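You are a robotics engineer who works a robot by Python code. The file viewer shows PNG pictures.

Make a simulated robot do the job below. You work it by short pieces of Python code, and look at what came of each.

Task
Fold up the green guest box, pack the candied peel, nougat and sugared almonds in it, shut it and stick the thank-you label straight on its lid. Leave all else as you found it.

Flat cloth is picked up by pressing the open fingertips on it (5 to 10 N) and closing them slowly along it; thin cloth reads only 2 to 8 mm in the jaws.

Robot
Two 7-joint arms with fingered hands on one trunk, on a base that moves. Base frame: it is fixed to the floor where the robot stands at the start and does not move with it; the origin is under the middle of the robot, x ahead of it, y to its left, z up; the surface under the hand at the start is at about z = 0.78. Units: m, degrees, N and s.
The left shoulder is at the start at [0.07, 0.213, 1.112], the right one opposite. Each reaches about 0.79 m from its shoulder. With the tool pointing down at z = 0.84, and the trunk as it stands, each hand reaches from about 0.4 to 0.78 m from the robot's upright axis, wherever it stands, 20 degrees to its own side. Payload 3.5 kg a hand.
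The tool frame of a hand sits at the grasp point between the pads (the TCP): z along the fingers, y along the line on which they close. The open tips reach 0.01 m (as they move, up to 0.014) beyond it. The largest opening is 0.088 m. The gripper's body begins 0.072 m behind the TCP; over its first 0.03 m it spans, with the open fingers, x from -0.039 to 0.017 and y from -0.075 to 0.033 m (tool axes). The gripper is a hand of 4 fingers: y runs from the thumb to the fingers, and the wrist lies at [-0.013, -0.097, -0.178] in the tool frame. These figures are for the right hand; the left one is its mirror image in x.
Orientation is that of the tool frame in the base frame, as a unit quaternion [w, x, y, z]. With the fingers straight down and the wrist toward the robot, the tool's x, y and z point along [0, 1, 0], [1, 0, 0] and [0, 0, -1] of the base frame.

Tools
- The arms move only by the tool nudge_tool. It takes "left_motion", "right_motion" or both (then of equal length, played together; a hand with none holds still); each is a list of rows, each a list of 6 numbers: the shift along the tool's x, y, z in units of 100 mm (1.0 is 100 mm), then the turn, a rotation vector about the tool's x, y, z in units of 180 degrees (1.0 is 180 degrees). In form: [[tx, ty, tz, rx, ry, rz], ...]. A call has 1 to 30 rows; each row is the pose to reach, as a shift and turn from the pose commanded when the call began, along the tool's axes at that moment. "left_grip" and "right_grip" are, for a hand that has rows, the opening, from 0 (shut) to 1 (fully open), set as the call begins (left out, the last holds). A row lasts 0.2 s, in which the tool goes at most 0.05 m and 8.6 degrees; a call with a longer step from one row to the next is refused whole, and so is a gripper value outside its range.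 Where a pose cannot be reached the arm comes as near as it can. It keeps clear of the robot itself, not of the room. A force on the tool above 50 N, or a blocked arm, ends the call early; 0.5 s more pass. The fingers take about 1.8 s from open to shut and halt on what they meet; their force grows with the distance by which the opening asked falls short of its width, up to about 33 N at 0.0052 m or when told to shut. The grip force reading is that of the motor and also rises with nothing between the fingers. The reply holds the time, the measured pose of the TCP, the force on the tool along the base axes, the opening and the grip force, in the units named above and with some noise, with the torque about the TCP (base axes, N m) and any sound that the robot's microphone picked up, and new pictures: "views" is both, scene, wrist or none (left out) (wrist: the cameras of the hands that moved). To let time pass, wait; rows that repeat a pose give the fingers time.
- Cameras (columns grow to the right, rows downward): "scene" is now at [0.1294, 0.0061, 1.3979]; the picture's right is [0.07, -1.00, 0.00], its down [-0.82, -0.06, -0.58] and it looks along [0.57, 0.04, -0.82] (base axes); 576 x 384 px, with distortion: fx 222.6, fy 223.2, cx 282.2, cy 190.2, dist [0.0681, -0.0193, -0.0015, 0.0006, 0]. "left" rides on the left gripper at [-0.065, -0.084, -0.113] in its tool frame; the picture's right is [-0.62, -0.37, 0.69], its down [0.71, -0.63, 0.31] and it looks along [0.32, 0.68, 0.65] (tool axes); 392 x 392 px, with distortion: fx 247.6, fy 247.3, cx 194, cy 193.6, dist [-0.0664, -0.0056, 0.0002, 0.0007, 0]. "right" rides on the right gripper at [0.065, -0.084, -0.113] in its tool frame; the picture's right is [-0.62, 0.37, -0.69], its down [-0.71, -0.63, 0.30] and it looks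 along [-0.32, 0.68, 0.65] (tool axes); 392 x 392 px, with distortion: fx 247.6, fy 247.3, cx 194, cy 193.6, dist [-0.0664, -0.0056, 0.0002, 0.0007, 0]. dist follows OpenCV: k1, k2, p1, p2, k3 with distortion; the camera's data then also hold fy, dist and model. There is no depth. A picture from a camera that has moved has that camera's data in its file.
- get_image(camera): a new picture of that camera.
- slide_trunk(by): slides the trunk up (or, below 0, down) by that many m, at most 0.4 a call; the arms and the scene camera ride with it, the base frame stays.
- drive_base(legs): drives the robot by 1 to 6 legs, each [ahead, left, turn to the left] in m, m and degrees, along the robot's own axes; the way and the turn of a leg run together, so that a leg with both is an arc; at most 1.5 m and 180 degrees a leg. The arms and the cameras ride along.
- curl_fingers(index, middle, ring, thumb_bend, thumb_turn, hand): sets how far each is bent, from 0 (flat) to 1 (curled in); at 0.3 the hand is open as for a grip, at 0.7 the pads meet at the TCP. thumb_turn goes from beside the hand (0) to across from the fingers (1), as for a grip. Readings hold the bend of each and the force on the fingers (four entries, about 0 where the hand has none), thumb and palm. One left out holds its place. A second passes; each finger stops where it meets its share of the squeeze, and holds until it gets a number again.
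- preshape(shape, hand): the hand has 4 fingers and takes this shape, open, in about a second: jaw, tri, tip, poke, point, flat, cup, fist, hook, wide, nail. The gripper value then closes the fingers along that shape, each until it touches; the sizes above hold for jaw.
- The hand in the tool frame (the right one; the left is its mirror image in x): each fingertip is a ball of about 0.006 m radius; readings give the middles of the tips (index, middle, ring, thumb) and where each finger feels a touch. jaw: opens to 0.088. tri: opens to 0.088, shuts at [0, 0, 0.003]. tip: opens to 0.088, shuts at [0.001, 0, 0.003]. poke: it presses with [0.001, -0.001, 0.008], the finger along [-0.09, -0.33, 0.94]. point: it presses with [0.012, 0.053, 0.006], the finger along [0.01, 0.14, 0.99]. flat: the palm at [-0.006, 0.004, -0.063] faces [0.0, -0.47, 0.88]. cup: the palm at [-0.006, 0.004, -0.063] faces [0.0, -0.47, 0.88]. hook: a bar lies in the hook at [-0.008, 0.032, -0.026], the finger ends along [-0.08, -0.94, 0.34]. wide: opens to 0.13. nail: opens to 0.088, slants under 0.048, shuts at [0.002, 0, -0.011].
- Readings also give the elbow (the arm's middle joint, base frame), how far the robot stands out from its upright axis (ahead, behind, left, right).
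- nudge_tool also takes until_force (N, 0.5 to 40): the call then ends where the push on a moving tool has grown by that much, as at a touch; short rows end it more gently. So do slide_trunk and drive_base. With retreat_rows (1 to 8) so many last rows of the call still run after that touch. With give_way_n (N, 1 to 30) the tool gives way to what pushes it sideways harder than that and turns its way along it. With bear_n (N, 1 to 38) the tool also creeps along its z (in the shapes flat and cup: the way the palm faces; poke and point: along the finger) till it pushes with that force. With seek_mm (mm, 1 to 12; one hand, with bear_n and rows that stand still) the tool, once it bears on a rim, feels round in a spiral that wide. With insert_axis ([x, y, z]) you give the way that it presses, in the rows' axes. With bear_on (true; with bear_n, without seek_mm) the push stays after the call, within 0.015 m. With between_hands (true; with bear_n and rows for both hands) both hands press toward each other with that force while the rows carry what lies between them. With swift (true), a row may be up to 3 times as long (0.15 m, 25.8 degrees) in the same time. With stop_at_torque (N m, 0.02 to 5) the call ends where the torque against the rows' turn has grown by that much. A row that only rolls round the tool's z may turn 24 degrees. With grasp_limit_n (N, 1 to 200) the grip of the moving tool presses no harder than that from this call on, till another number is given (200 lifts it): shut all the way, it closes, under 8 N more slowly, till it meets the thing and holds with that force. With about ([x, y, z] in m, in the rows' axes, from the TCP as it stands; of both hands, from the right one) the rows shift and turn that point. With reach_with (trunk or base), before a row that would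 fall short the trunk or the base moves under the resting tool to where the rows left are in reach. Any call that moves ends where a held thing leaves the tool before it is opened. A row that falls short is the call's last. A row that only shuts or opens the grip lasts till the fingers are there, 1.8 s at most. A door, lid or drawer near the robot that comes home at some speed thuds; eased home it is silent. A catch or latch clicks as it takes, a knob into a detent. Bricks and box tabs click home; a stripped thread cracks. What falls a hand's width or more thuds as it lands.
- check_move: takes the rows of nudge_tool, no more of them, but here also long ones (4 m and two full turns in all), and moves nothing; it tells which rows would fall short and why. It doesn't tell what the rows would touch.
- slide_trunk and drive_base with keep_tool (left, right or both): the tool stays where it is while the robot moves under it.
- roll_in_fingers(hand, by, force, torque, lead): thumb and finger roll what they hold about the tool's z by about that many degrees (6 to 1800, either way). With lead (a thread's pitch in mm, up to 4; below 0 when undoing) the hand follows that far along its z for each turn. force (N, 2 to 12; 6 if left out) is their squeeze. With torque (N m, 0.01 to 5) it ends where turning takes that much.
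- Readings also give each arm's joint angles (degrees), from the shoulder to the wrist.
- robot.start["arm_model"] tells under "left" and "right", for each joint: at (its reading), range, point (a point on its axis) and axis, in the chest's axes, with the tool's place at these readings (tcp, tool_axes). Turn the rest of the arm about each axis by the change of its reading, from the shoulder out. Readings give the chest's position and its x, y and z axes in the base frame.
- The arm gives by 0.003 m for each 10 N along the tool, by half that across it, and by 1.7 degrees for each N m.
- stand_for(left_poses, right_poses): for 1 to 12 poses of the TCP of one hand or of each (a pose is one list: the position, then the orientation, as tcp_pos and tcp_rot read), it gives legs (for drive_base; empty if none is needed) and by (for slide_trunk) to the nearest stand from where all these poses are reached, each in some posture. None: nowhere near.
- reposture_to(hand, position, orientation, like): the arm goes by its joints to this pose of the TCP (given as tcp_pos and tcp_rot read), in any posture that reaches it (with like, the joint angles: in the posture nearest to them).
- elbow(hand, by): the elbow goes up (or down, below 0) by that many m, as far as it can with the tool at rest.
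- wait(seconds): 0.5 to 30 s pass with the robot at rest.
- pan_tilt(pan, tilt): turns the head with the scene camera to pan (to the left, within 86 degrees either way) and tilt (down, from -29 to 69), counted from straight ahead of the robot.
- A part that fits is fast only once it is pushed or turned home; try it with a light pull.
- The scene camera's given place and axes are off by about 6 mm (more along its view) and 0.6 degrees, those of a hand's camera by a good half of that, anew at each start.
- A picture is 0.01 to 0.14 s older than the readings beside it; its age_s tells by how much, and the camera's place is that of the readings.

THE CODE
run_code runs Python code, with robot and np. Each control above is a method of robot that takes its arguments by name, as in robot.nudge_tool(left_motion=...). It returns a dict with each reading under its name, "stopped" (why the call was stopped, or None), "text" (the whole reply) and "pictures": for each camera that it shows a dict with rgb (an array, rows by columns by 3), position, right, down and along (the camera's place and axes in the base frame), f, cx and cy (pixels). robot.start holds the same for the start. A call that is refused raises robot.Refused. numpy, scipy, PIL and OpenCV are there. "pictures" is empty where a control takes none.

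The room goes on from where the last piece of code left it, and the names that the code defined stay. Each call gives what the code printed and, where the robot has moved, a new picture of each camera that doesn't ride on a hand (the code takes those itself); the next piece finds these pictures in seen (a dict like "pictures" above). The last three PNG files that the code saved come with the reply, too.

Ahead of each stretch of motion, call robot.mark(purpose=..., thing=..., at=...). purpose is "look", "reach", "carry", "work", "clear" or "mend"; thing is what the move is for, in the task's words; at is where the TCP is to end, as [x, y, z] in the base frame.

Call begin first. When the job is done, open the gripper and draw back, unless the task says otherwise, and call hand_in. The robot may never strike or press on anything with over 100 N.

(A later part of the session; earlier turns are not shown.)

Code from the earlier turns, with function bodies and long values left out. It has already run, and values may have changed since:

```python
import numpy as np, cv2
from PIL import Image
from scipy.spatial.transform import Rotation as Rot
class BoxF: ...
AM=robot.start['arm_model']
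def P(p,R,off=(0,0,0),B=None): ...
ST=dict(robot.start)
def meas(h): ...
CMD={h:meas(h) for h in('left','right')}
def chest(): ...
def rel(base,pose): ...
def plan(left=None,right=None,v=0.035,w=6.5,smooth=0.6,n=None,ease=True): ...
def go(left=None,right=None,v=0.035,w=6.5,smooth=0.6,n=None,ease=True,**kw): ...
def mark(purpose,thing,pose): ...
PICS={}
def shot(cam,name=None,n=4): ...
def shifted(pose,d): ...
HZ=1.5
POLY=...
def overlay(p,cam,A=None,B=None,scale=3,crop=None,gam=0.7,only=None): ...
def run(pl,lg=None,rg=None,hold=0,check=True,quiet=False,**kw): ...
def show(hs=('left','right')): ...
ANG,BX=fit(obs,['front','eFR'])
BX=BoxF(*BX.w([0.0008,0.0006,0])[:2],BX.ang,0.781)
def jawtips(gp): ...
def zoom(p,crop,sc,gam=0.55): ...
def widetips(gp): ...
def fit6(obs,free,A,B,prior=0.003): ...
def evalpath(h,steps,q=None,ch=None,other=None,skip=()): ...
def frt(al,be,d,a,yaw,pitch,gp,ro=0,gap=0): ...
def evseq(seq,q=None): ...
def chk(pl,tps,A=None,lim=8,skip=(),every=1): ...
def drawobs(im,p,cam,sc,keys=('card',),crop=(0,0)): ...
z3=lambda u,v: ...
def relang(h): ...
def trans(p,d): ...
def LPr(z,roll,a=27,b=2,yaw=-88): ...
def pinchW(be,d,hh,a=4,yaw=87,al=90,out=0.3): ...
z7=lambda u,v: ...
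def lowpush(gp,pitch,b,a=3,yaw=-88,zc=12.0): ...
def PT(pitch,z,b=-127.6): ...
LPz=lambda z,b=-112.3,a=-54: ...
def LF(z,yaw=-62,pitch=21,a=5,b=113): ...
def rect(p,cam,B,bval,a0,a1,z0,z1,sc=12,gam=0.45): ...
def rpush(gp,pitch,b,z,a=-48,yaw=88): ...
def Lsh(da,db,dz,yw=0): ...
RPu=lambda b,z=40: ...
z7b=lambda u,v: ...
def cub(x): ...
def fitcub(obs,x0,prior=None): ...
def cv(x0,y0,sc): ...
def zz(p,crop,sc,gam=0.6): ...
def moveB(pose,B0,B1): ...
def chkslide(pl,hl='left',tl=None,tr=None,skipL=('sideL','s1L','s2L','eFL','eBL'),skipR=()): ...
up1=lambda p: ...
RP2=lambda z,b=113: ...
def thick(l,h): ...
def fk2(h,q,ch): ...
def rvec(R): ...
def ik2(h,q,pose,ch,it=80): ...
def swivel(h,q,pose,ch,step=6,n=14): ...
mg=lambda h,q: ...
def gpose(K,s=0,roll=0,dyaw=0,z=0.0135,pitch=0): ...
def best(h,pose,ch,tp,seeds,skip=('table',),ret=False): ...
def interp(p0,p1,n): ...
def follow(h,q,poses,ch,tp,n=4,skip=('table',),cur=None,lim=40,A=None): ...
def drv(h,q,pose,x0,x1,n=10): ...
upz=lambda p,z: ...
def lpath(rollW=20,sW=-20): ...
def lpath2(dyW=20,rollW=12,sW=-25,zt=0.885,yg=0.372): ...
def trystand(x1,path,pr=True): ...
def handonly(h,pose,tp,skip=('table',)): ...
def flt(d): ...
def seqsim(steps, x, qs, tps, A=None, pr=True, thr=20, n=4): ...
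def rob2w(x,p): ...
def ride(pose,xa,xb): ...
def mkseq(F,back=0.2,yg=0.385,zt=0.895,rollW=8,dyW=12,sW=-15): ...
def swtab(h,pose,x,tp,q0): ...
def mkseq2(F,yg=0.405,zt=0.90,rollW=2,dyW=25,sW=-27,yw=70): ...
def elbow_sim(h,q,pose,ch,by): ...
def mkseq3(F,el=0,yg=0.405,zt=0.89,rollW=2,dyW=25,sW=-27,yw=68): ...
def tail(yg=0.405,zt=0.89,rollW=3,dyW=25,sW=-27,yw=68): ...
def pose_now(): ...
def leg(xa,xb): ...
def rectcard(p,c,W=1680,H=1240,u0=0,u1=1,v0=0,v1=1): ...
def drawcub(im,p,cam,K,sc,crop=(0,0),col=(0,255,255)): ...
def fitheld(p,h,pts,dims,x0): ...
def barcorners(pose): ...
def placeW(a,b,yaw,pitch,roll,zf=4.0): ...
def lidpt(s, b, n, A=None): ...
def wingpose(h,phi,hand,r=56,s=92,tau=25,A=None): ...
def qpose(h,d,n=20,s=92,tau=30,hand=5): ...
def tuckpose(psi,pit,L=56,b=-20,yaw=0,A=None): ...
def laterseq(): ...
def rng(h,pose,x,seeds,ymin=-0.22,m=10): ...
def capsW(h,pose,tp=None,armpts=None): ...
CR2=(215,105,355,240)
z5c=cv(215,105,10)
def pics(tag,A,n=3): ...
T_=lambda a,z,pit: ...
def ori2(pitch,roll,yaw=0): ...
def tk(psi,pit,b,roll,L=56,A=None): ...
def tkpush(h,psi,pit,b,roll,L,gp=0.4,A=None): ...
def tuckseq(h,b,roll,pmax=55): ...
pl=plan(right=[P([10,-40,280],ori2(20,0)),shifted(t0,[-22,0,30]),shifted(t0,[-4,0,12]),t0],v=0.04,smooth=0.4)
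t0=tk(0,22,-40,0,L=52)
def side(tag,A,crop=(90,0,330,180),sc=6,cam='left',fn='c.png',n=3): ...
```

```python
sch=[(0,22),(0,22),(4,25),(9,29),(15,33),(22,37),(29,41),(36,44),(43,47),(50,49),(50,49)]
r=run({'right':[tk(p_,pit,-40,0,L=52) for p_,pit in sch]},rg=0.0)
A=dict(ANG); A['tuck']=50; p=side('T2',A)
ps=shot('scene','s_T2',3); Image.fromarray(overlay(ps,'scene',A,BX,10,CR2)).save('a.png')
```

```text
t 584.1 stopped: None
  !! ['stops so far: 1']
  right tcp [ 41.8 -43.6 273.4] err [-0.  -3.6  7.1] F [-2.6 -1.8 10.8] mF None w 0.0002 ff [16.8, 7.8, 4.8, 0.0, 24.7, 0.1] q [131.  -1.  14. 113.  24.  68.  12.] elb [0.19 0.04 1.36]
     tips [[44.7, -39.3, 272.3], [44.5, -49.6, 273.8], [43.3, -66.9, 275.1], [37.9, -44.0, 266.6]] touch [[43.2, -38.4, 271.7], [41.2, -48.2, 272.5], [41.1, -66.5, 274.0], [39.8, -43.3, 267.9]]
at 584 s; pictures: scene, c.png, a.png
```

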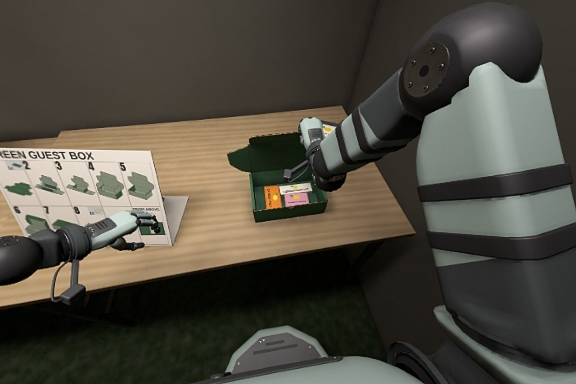

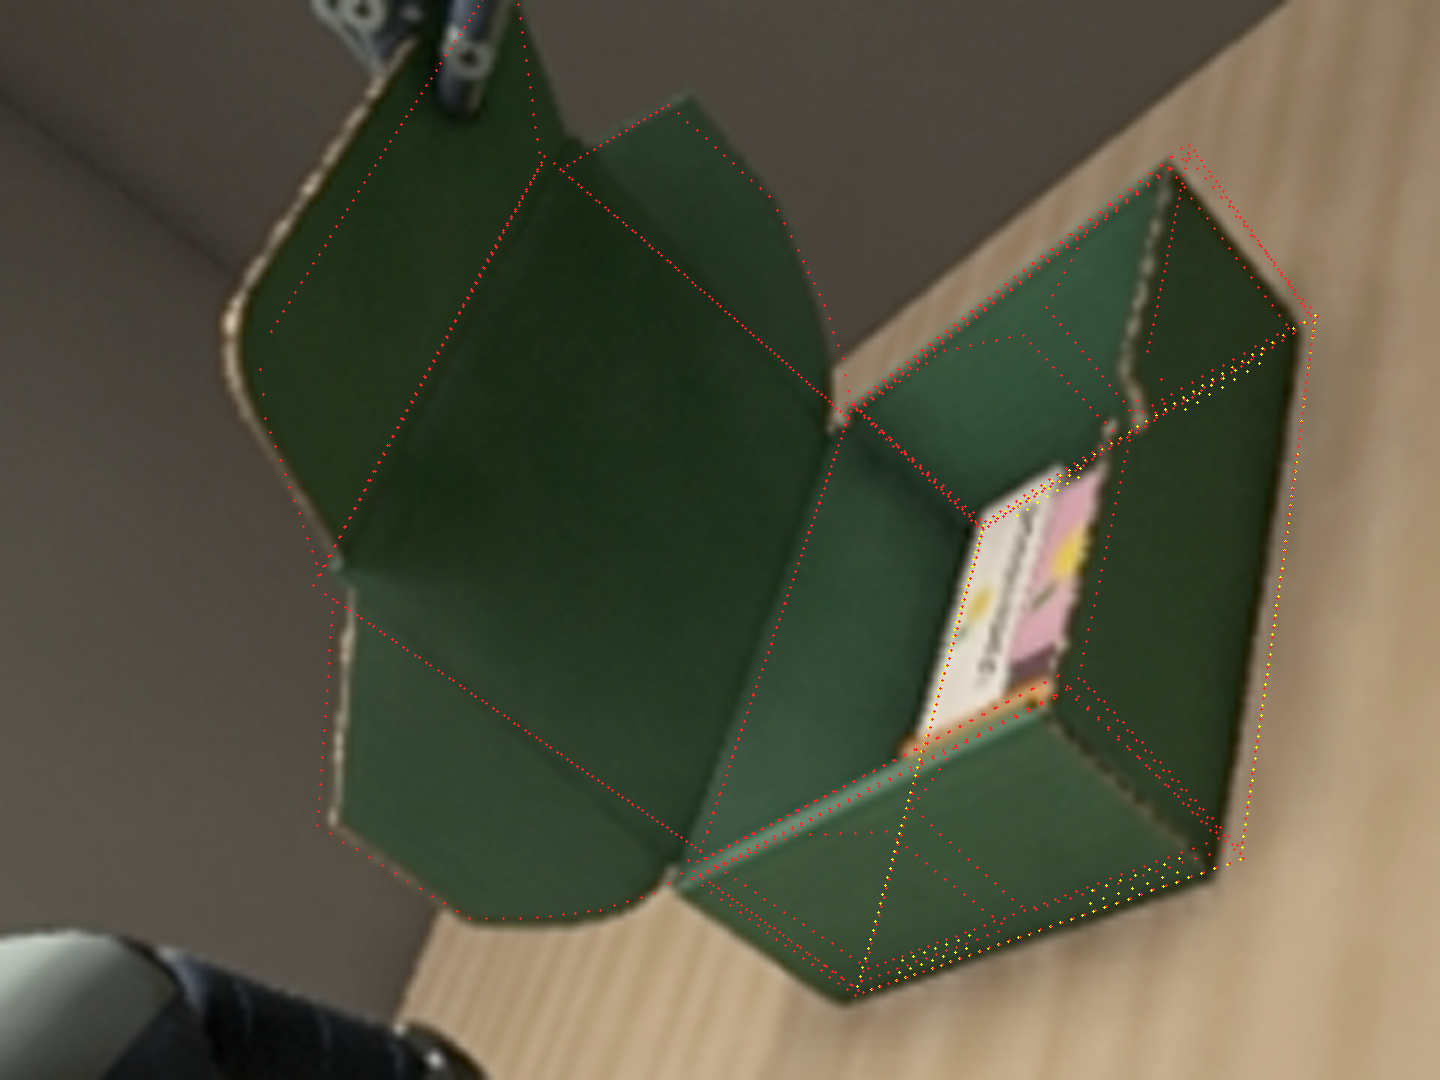

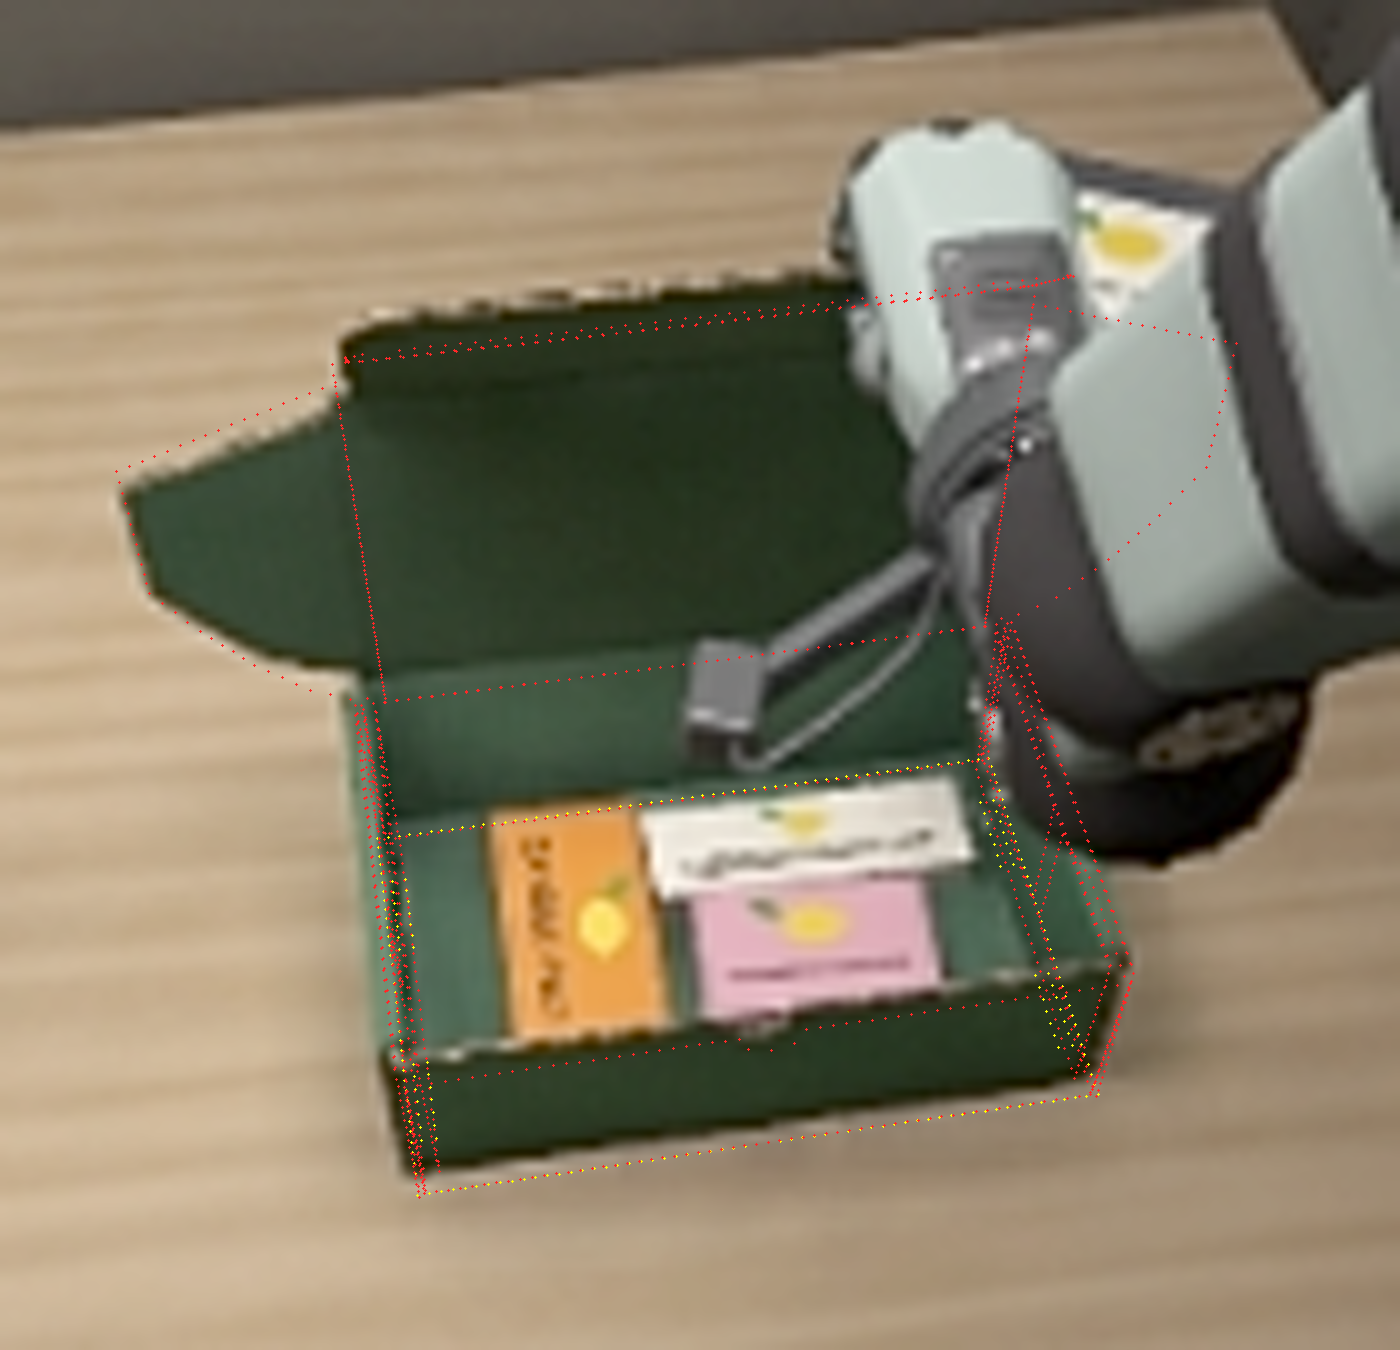

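```python
kl=cv(90,0,6); pL=PICS['l_T2']
obs=[(ps,'scene','base',(-78.5,-121.5,0),z5c(1092,1078)),(ps,'scene','base',(-78.5,121.5,0),z5c(412,1180)),(ps,'scene','wingL',(274,179),z5c(120,492)),(ps,'scene','front',(-155,-117.5),z5c(1120,957)),(ps,'scene','front',(-155,117.5),z5c(398,1064)),(ps,'scene','lid',(156,109),z5c(376,676)),
 (pL,'left','base',(-78.5,121.5,0),kl(1216,880)),(pL,'left','base',(78.5,121.5,0),kl(843,1006)),(pL,'left','base',(-78.5,-121.5,0),kl(1303,322)),(pL,'left','front',(-155,-117.5),kl(1168,165)),(pL,'left','wingL',(274,179),kl(333,823)),(pL,'left','lid',(305,109),kl(334,570)),(pL,'left','wingR',(274,-179),kl(692,93)),(pL,'left','lid',(305,-109),kl(570,135)),(pL,'left','tuck',(371,99),kl(228,340)),(pL,'left','lid',(156,109),kl(682,862))]
A=dict(ANG); A['tuck']=30
A6,B6=fit6(obs,['lid','tuck','back'],A,BX)
print(Rot.from_matrix(B6.R).as_euler('zyx',degrees=True), BX.b(B6.o)*1000)
Image.fromarray(overlay(pL,'left',A6,B6,6,(90,0,330,180))).save('c.png')
```

```text
fit {'lid': 9.3, 'tuck': 25.8, 'back': 88.6} o [0.4694 0.1279 0.78  ] res [0.4 0.5 0.2 0.5 0.4 0.6 0.6 0.7 0.8 0.6 0.6 0.4 0.6 0.3 0.9 0.1]
[-0.81865745  0.64304121  0.15126369] [ 7.80482261  0.83284682 -0.01014341]
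at 584 s; pictures: c.png
```

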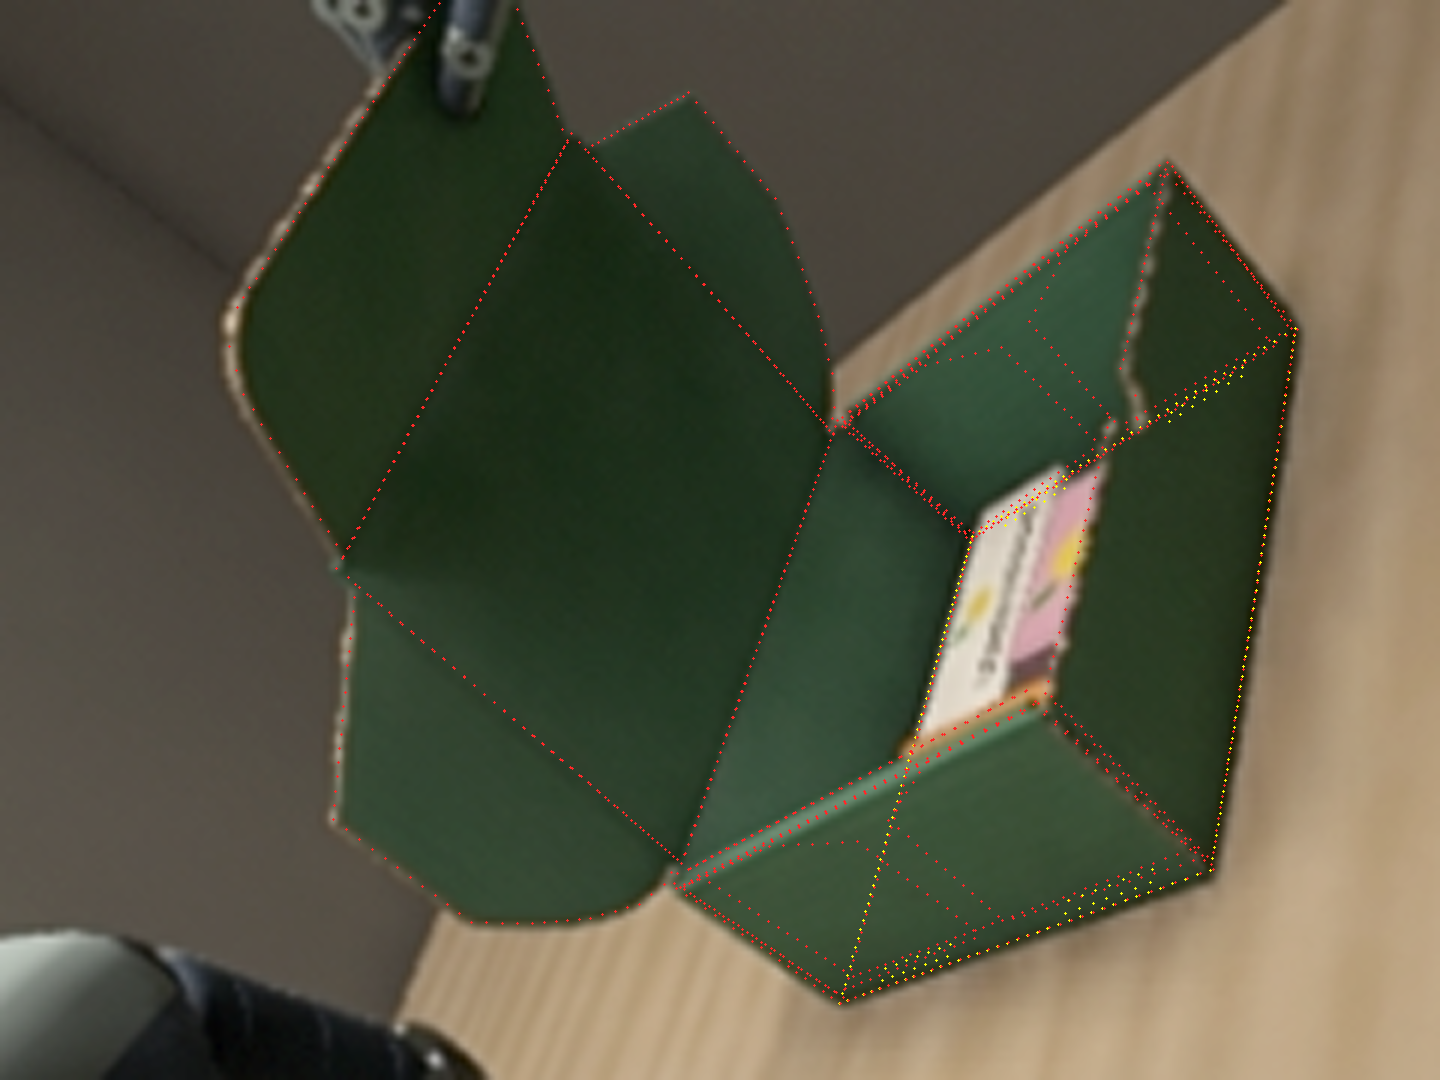

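```python
import inspect
Bold=BX
ps=shot('scene','s_res0',3); pr=shot('right','r_res0',3); pl_=shot('left','l_res0',3)
Image.fromarray(overlay(ps,'scene',A6,B6,2)).save('a.png')
Image.fromarray(overlay(pr,'right',A6,B6,3)).save('b.png')
Image.fromarray(overlay(pl_,'left',A6,B6,3)).save('c.png')
show()
```

```text
t 584.1 stopped: None
  !! ['stops so far: 1']
  left tcp [-171.4  365.   192.9] err [-0.4  1.1  1.3] F [ 0.2 -0.2 -0.3] mF None w 0.0309 ff [0.0, 0.1, 0.0, 0.0, 0.0, 0.0] q [ 128.   96.   48.  131.   39.   -3. -100.] elb [-0.03  0.75  1.16]
     tips [[-160.9, 346.6, 195.8], [-150.2, 356.6, 195.1], [-139.6, 364.9, 198.9], [-185.7, 379.9, 185.4]] touch None
  right tcp [ 41.8 -43.6 273.4] err [-0.  -3.6  7.1] F [-2.6 -1.8 10.8] mF None w 0.0002 ff [16.8, 7.8, 4.8, 0.0, 24.7, 0.1] q [131.  -1.  14. 113.  24.  68.  12.] elb [0.19 0.04 1.36]
     tips [[44.7, -39.3, 272.3], [44.5, -49.6, 273.8], [43.3, -66.9, 275.1], [37.9, -44.0, 266.6]] touch [[43.2, -38.4, 271.7], [41.2, -48.2, 272.5], [41.1, -66.5, 274.0], [39.8, -43.3, 267.9]]
at 584 s; pictures: a.png, b.png, c.png
```

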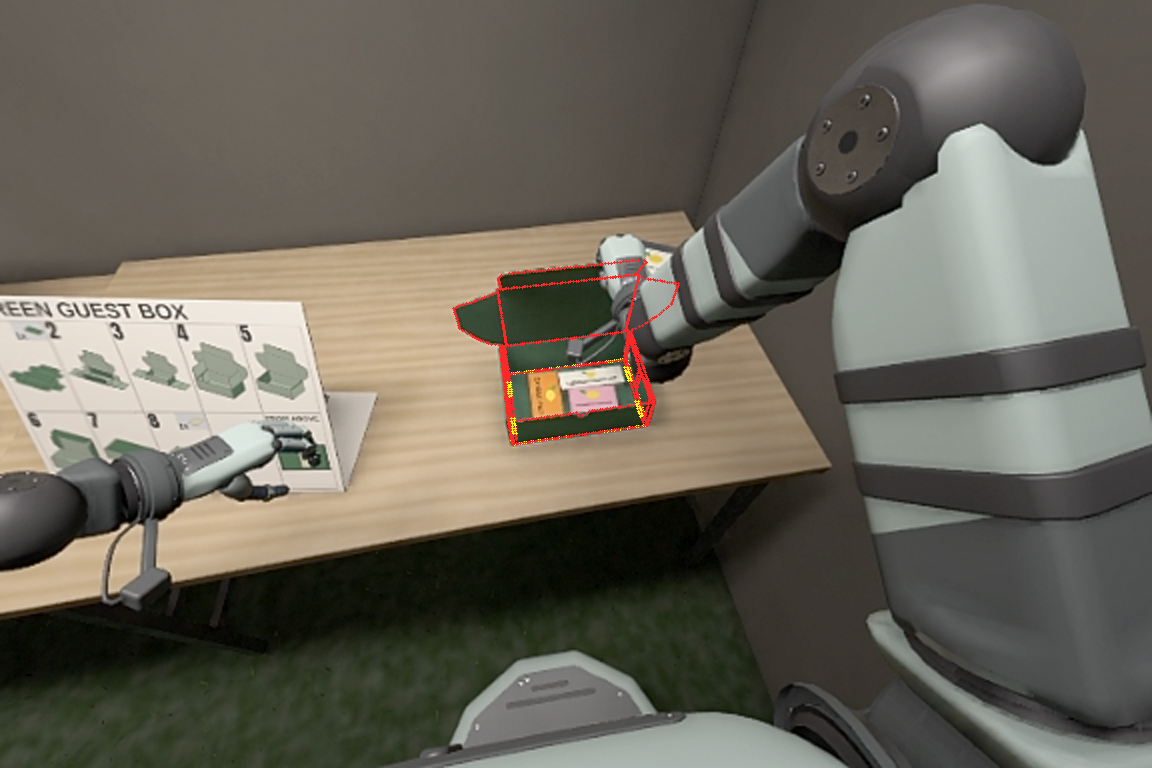

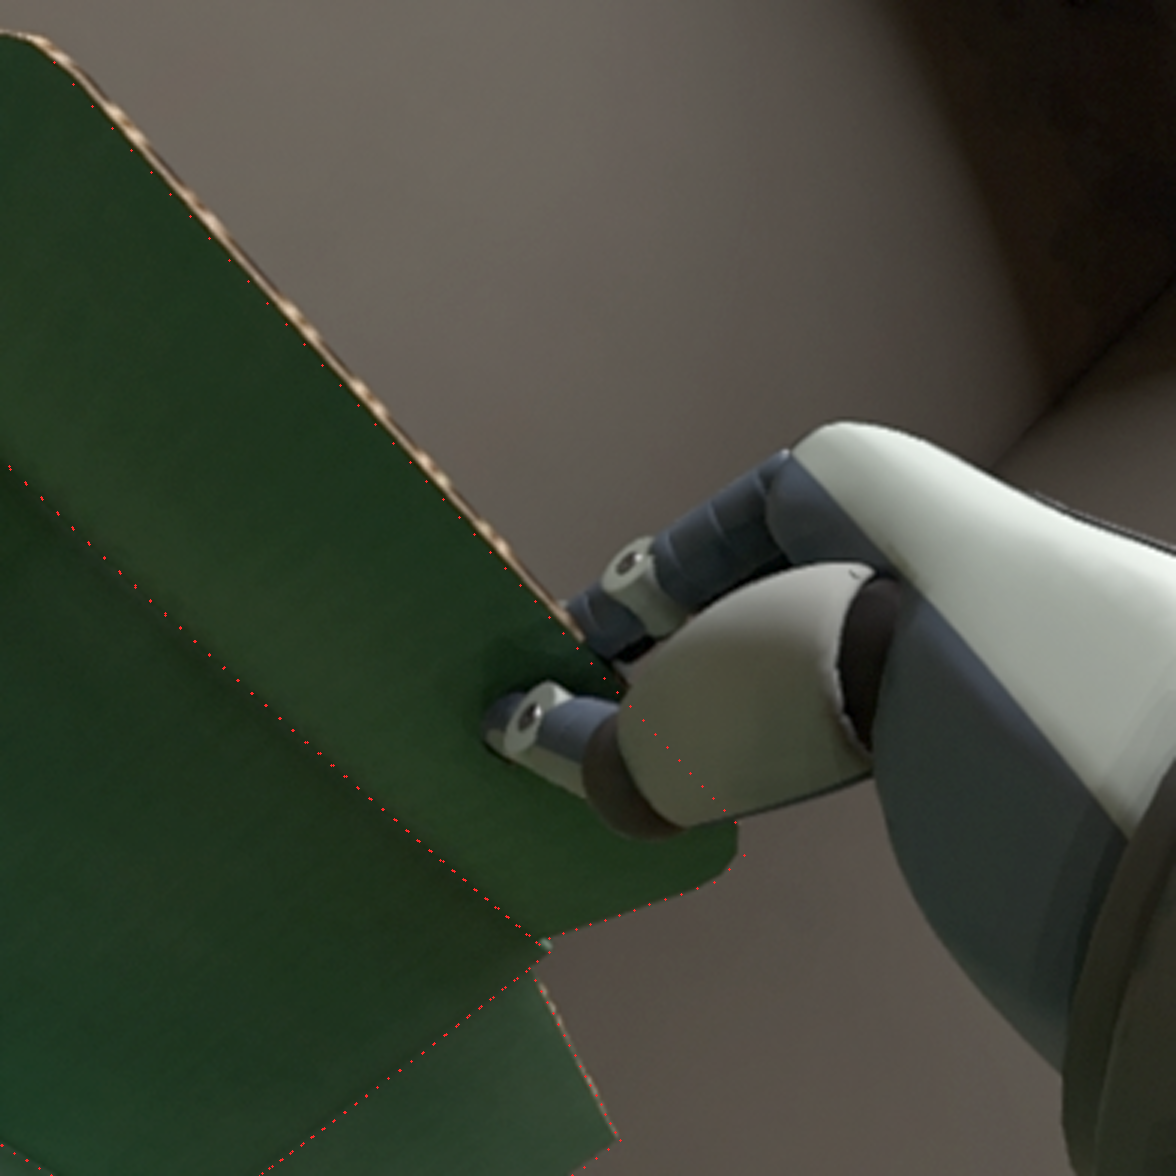

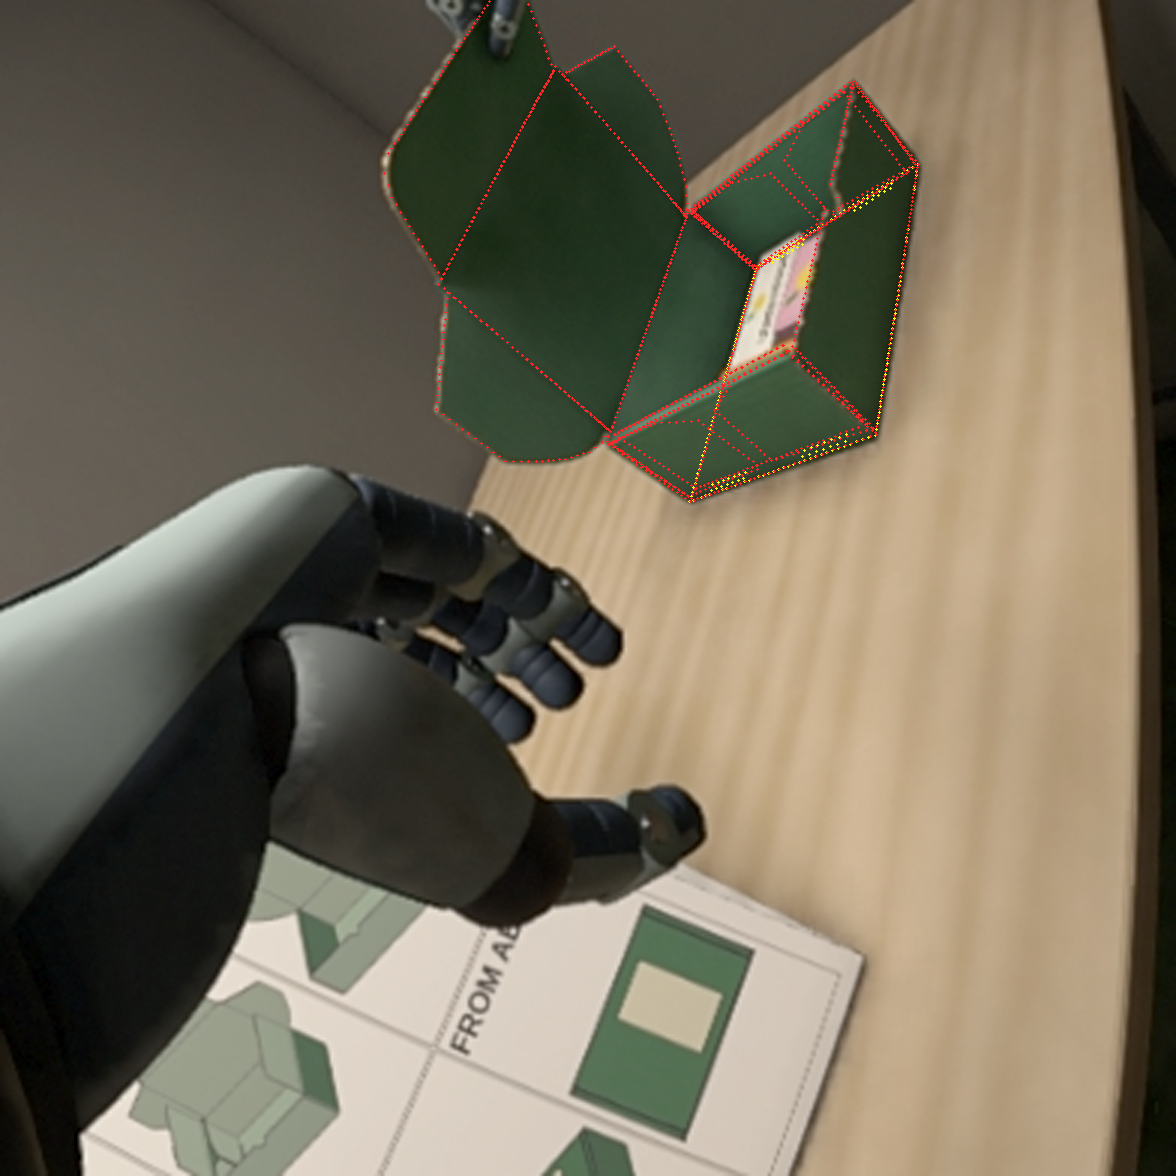

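```python
BX=BoxF(0.4694,0.1279,-0.8,Bold.o[2]); print(BX.o,B6.o)
ANG['back']=89.0
def chainA(psi,thHP,L=52):
    p=np.radians(psi); ah=np.degrees(np.arctan2(L*np.sin(p),149+L*np.cos(p)))
    A=dict(ANG); A['tuck']=psi; A['lid']=thHP-ah+(90-A['back']); return A
print('cmd now',(BX.b(CMD['right'][0])*1000).round(1),'meas',(BX.b(meas('right')[0])*1000).round(1), 'lid pt',lidpt(0,0,0))
print(POLY['wingL'],POLY['tuck'],HZ)
q=np.array(ST['right_joint angles']);ch=chest()
for psi,th,pit in[(43,13,49),(55,11,52),(70,8,55),(85,6,58),(102,5,60),(102,5,65),(102,5,70)]:
    A=chainA(psi,th); p=tk(psi,pit,-42,0,52,A); q,e,pts=ik2('right',q,p,ch)
    print(psi,round(A['lid'],1),(BX.b(p[0])*1000).round(1),'e',round(e,4),'mg',round(mg('right',q)),q.round(),pts[3].round(2))
print(AM['right']['range'])
```

```text
[0.4694 0.1279 0.78  ] [0.46936266 0.1279003  0.77998986]
cmd now [ 34.2 -40.6 266.3] meas [ 34.2 -44.2 273.4] lid pt [78.37874011  0.         80.48796792]
[(158, 109), (160, 121), (167, 134), (183, 151), (202, 166), (222, 179), (274, 179), (298, 109)] [(305, -104), (305, 104), (360, 104), (371, 99), (375, 89), (375, -89), (371, -99), (360, -104)] 1.5
43 3.3 [ 33.3 -42.  267.9] e 0.0002 mg 23 [129.  -0.  16. 111.  25.  67.  12.] [0.19 0.04 1.35]
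55 -1.4 [ 40.9 -42.  262.8] e 0.0 mg 23 [126.  -0.  16. 109.  26.  71.  12.] [0.2  0.03 1.34]
70 -7.3 [ 51.7 -42.  254.3] e 0.0 mg 22 [122.  -1.  15. 105.  26.  74.  12.] [0.21 0.04 1.32]
85 -11.6 [ 58.9 -42.  243.2] e 0.0 mg 22 [117.  -1.  15. 101.  26.  78.  12.] [0.22 0.04 1.3 ]
102 -14.2 [ 62.9 -42.  228.7] e 0.0 mg 22 [113.  -1.  14.  98.  26.  81.  12.] [0.22 0.04 1.28]
102 -14.2 [ 62.8 -42.  228.4] e 0.0 mg 23 [110.  -0.  15.  95.  27.  87.  12.] [0.23 0.03 1.26]
102 -14.2 [ 62.7 -42.  228.2] e 0.0 mg 22 [106.   0.  16.  92.  27.  93.  11.] [0.23 0.03 1.25]
[[-66.0, 170.0], [-23.0, 147.0], [-147.0, 147.0], [2.0, 144.0], [-84.0, 84.0], [-115.0, 115.0], [-172.0, 172.0]]
at 584 s; pictures: none, as the robot has not moved
```

```python
WP=[(55,11,52),(70,8,58),(85,7,66),(102,6,76)]
wps=[tk(psi,pit,-42,0,52,chainA(psi,th)) for psi,th,pit in WP]
pl=plan(right=wps,v=0.006,w=4)
print(len(pl['right']))
print(robot.check_move(right_motion=[[float(z) for z in rel(CMD['right'],p)] for p in pl['right']])['text'])
chk(pl,{'right':widetips(0),'left':jawtips(.35)},chainA(100,6),lim=30,skip=('tuck',),every=2)
```

```text
10
every row is in reach
right fingertips at the last pose, as now bent (base frame): [[0.532, 0.089, 1.009], [0.531, 0.078, 1.01], [0.529, 0.061, 1.011], [0.528, 0.084, 1.001]]
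0  r e0.000 mg22 y0.037 | r: 
2  r e0.000 mg23 y0.033 | r: 
4  r e0.000 mg23 y0.030 | r: 
6  r e0.000 mg24 y0.028 | r: 
8  r e0.000 mg17 y0.030 | r: 
9  r e0.000 mg15 y0.031 | r:
at 584 s; pictures: scene
```

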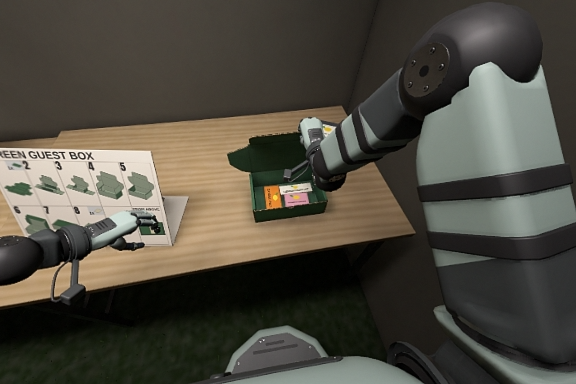

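```python
mark('work','green guest box: fold the tuck flap',wps[1])
r=go(right=wps[:2],v=0.004,w=3)
A1=chainA(68,8)
pics('tk3',A1); print(ST['right_ft_torque'])
```

```text
t 585.8 stopped: None
  !! ['stops so far: 1']
  right tcp [ 51.1 -43.1 260.4] err [-0.5 -1.1  6.2] F [-1.6 -1.4  7.8] mF None w 0.0002 ff [15.4, 6.3, 5.6, 0.0, 21.7, 0.0] q [121.   1.  17. 106.  28.  80.  12.] elb [0.21 0.03 1.32]
     tips [[54.1, -38.8, 259.7], [53.7, -50.6, 261.3], [52.3, -66.4, 262.4], [48.7, -43.2, 252.5]] touch [[53.1, -38.1, 257.3], [51.7, -50.3, 258.5], [50.8, -65.7, 259.9], [49.4, -43.5, 255.3]]
[-0.12, -0.03, 0.02]
at 586 s; pictures: scene, a.png, b.png, c.png
```

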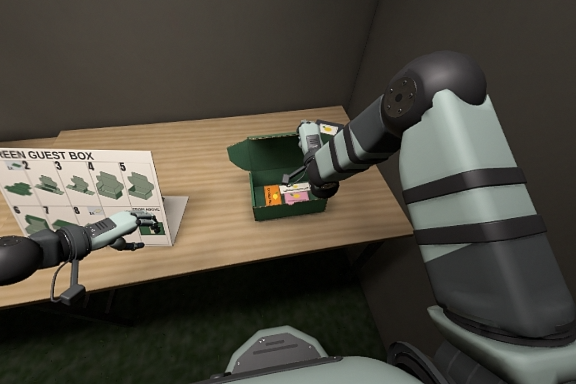

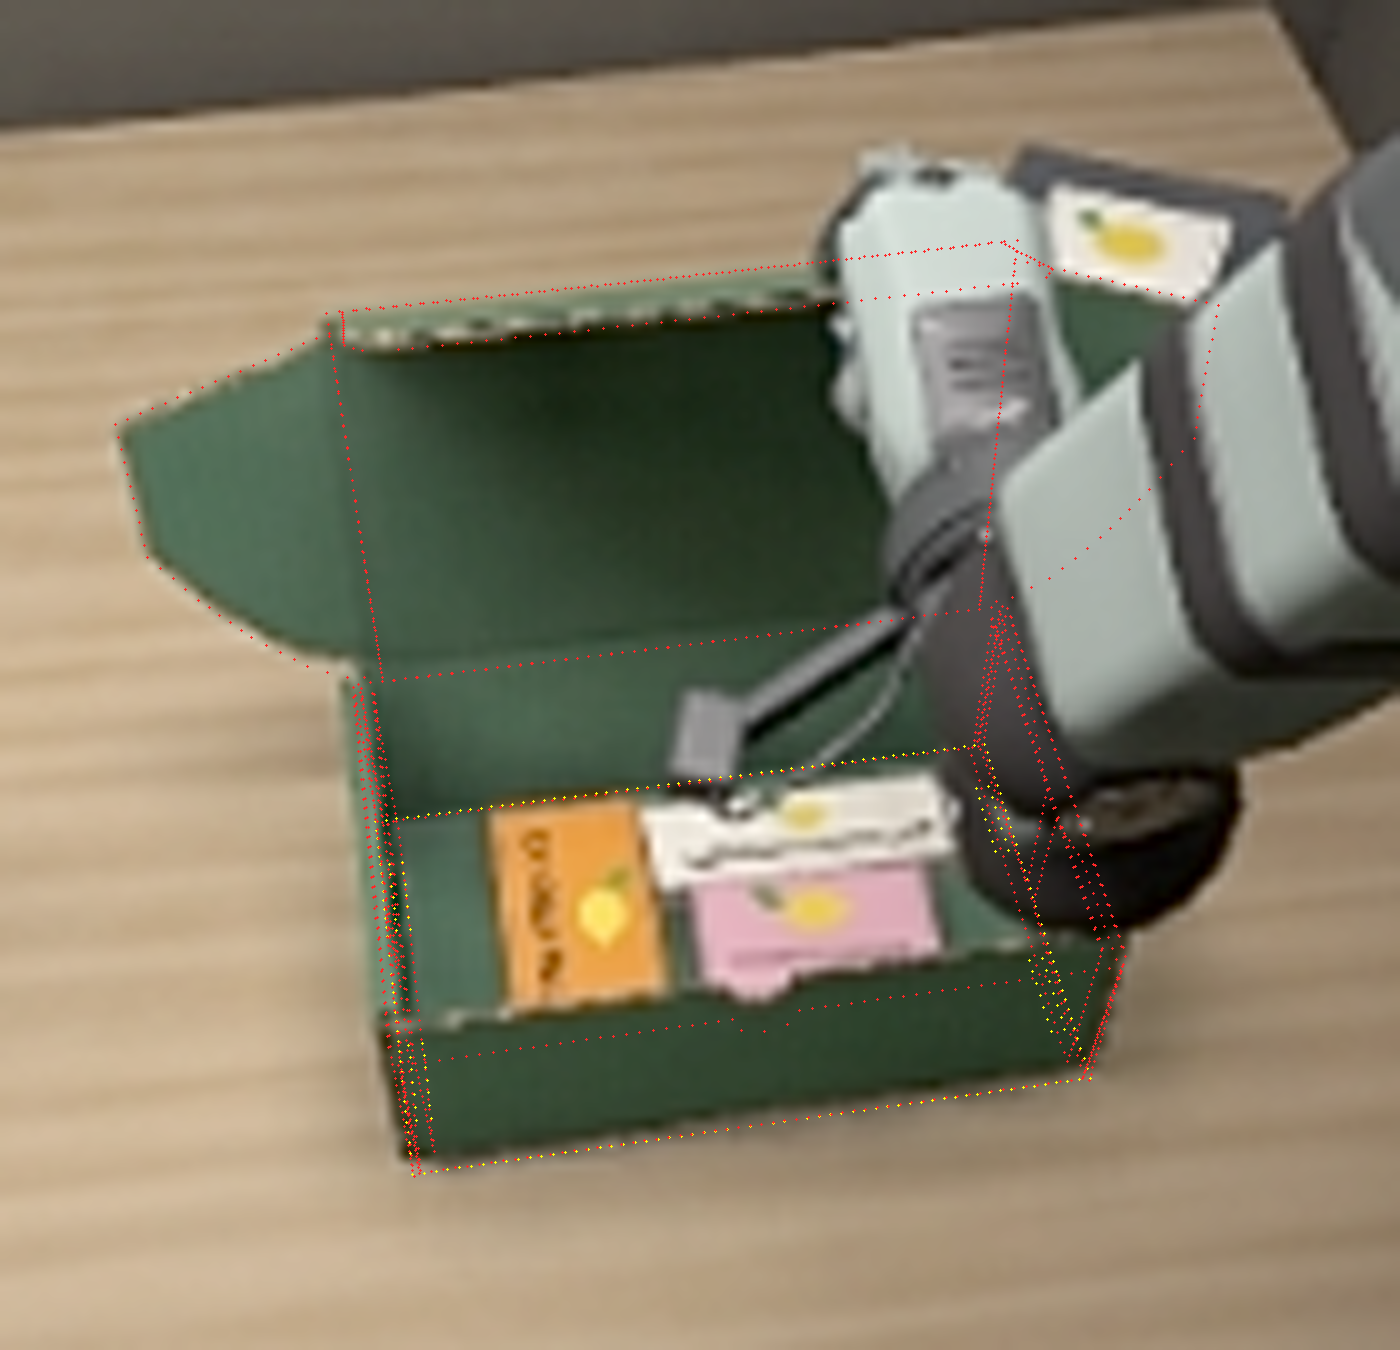

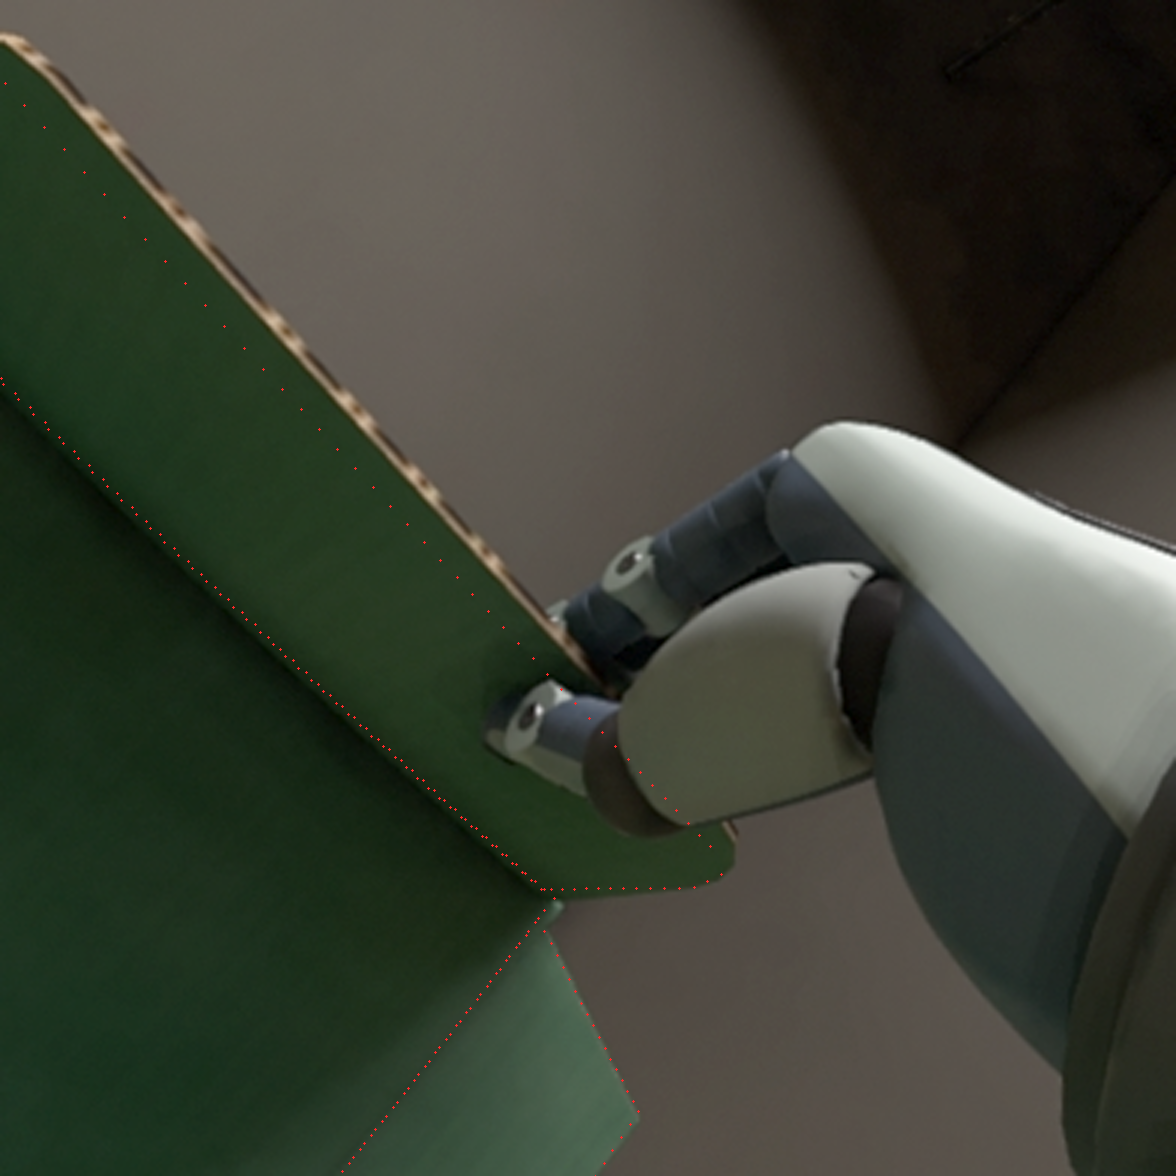

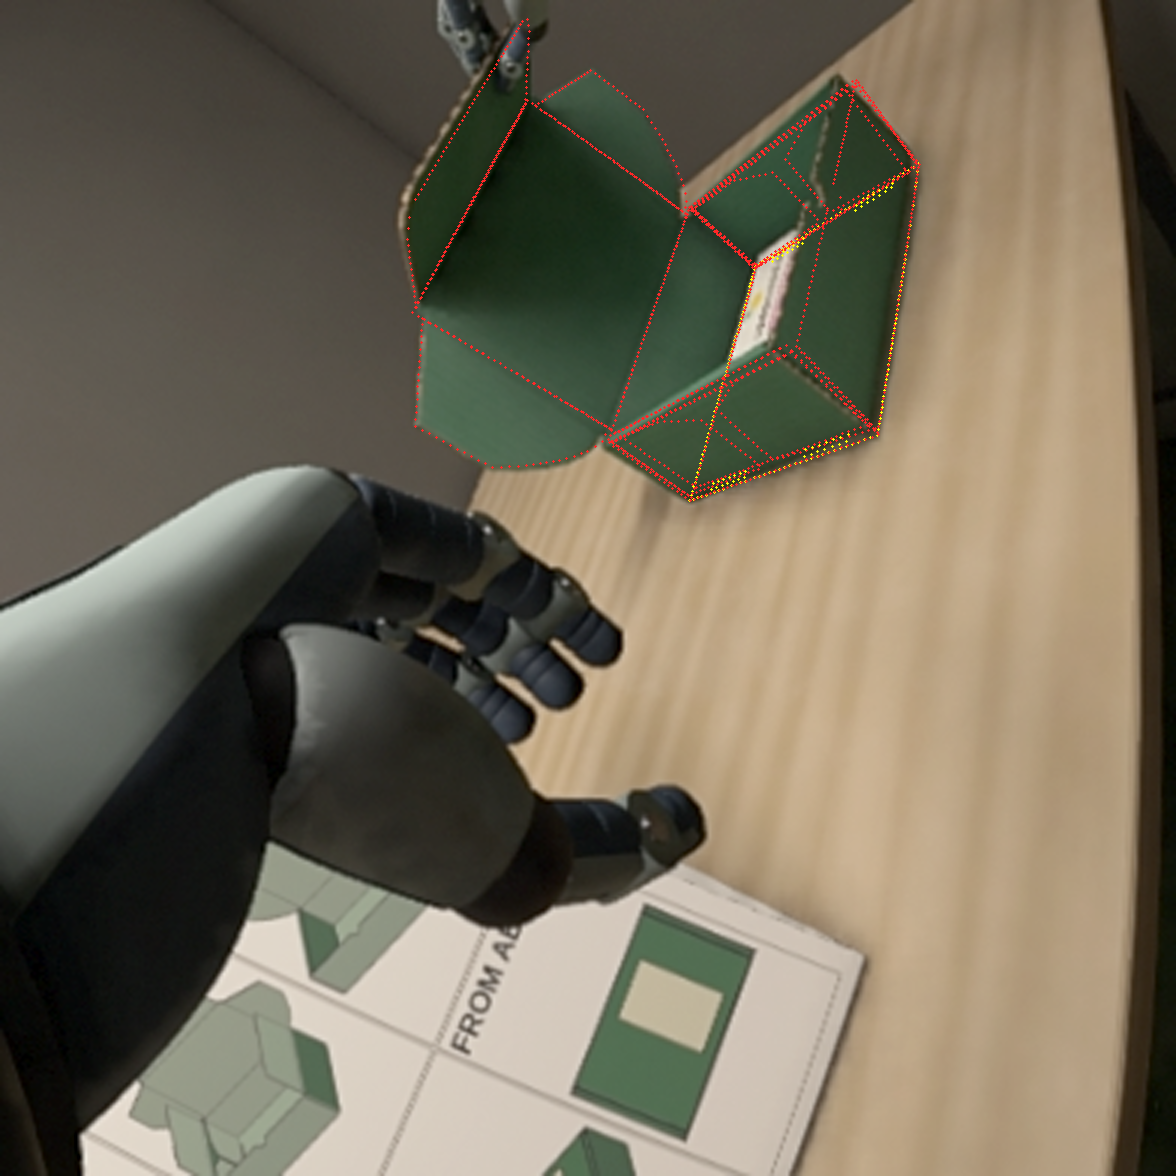

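```python
p=PICS['l_tk3']; Image.fromarray(zoom(p,(90,0,330,180),6,0.6)).save('a.png')
print(POLY['front'],POLY['lid'],POLY['base'])
```

```text
[(-77, -117.5), (-77, 117.5), (-155, 117.5), (-155, 11), (-147, 7.5), (-144, 0), (-147, -7.5), (-155, -11), (-155, -117.5)] [(156, -109), (156, 109), (305, 109), (305, -109)] [(-77, -120), (77, -120), (77, 120), (-77, 120)]
at 586 s; pictures: a.png
```

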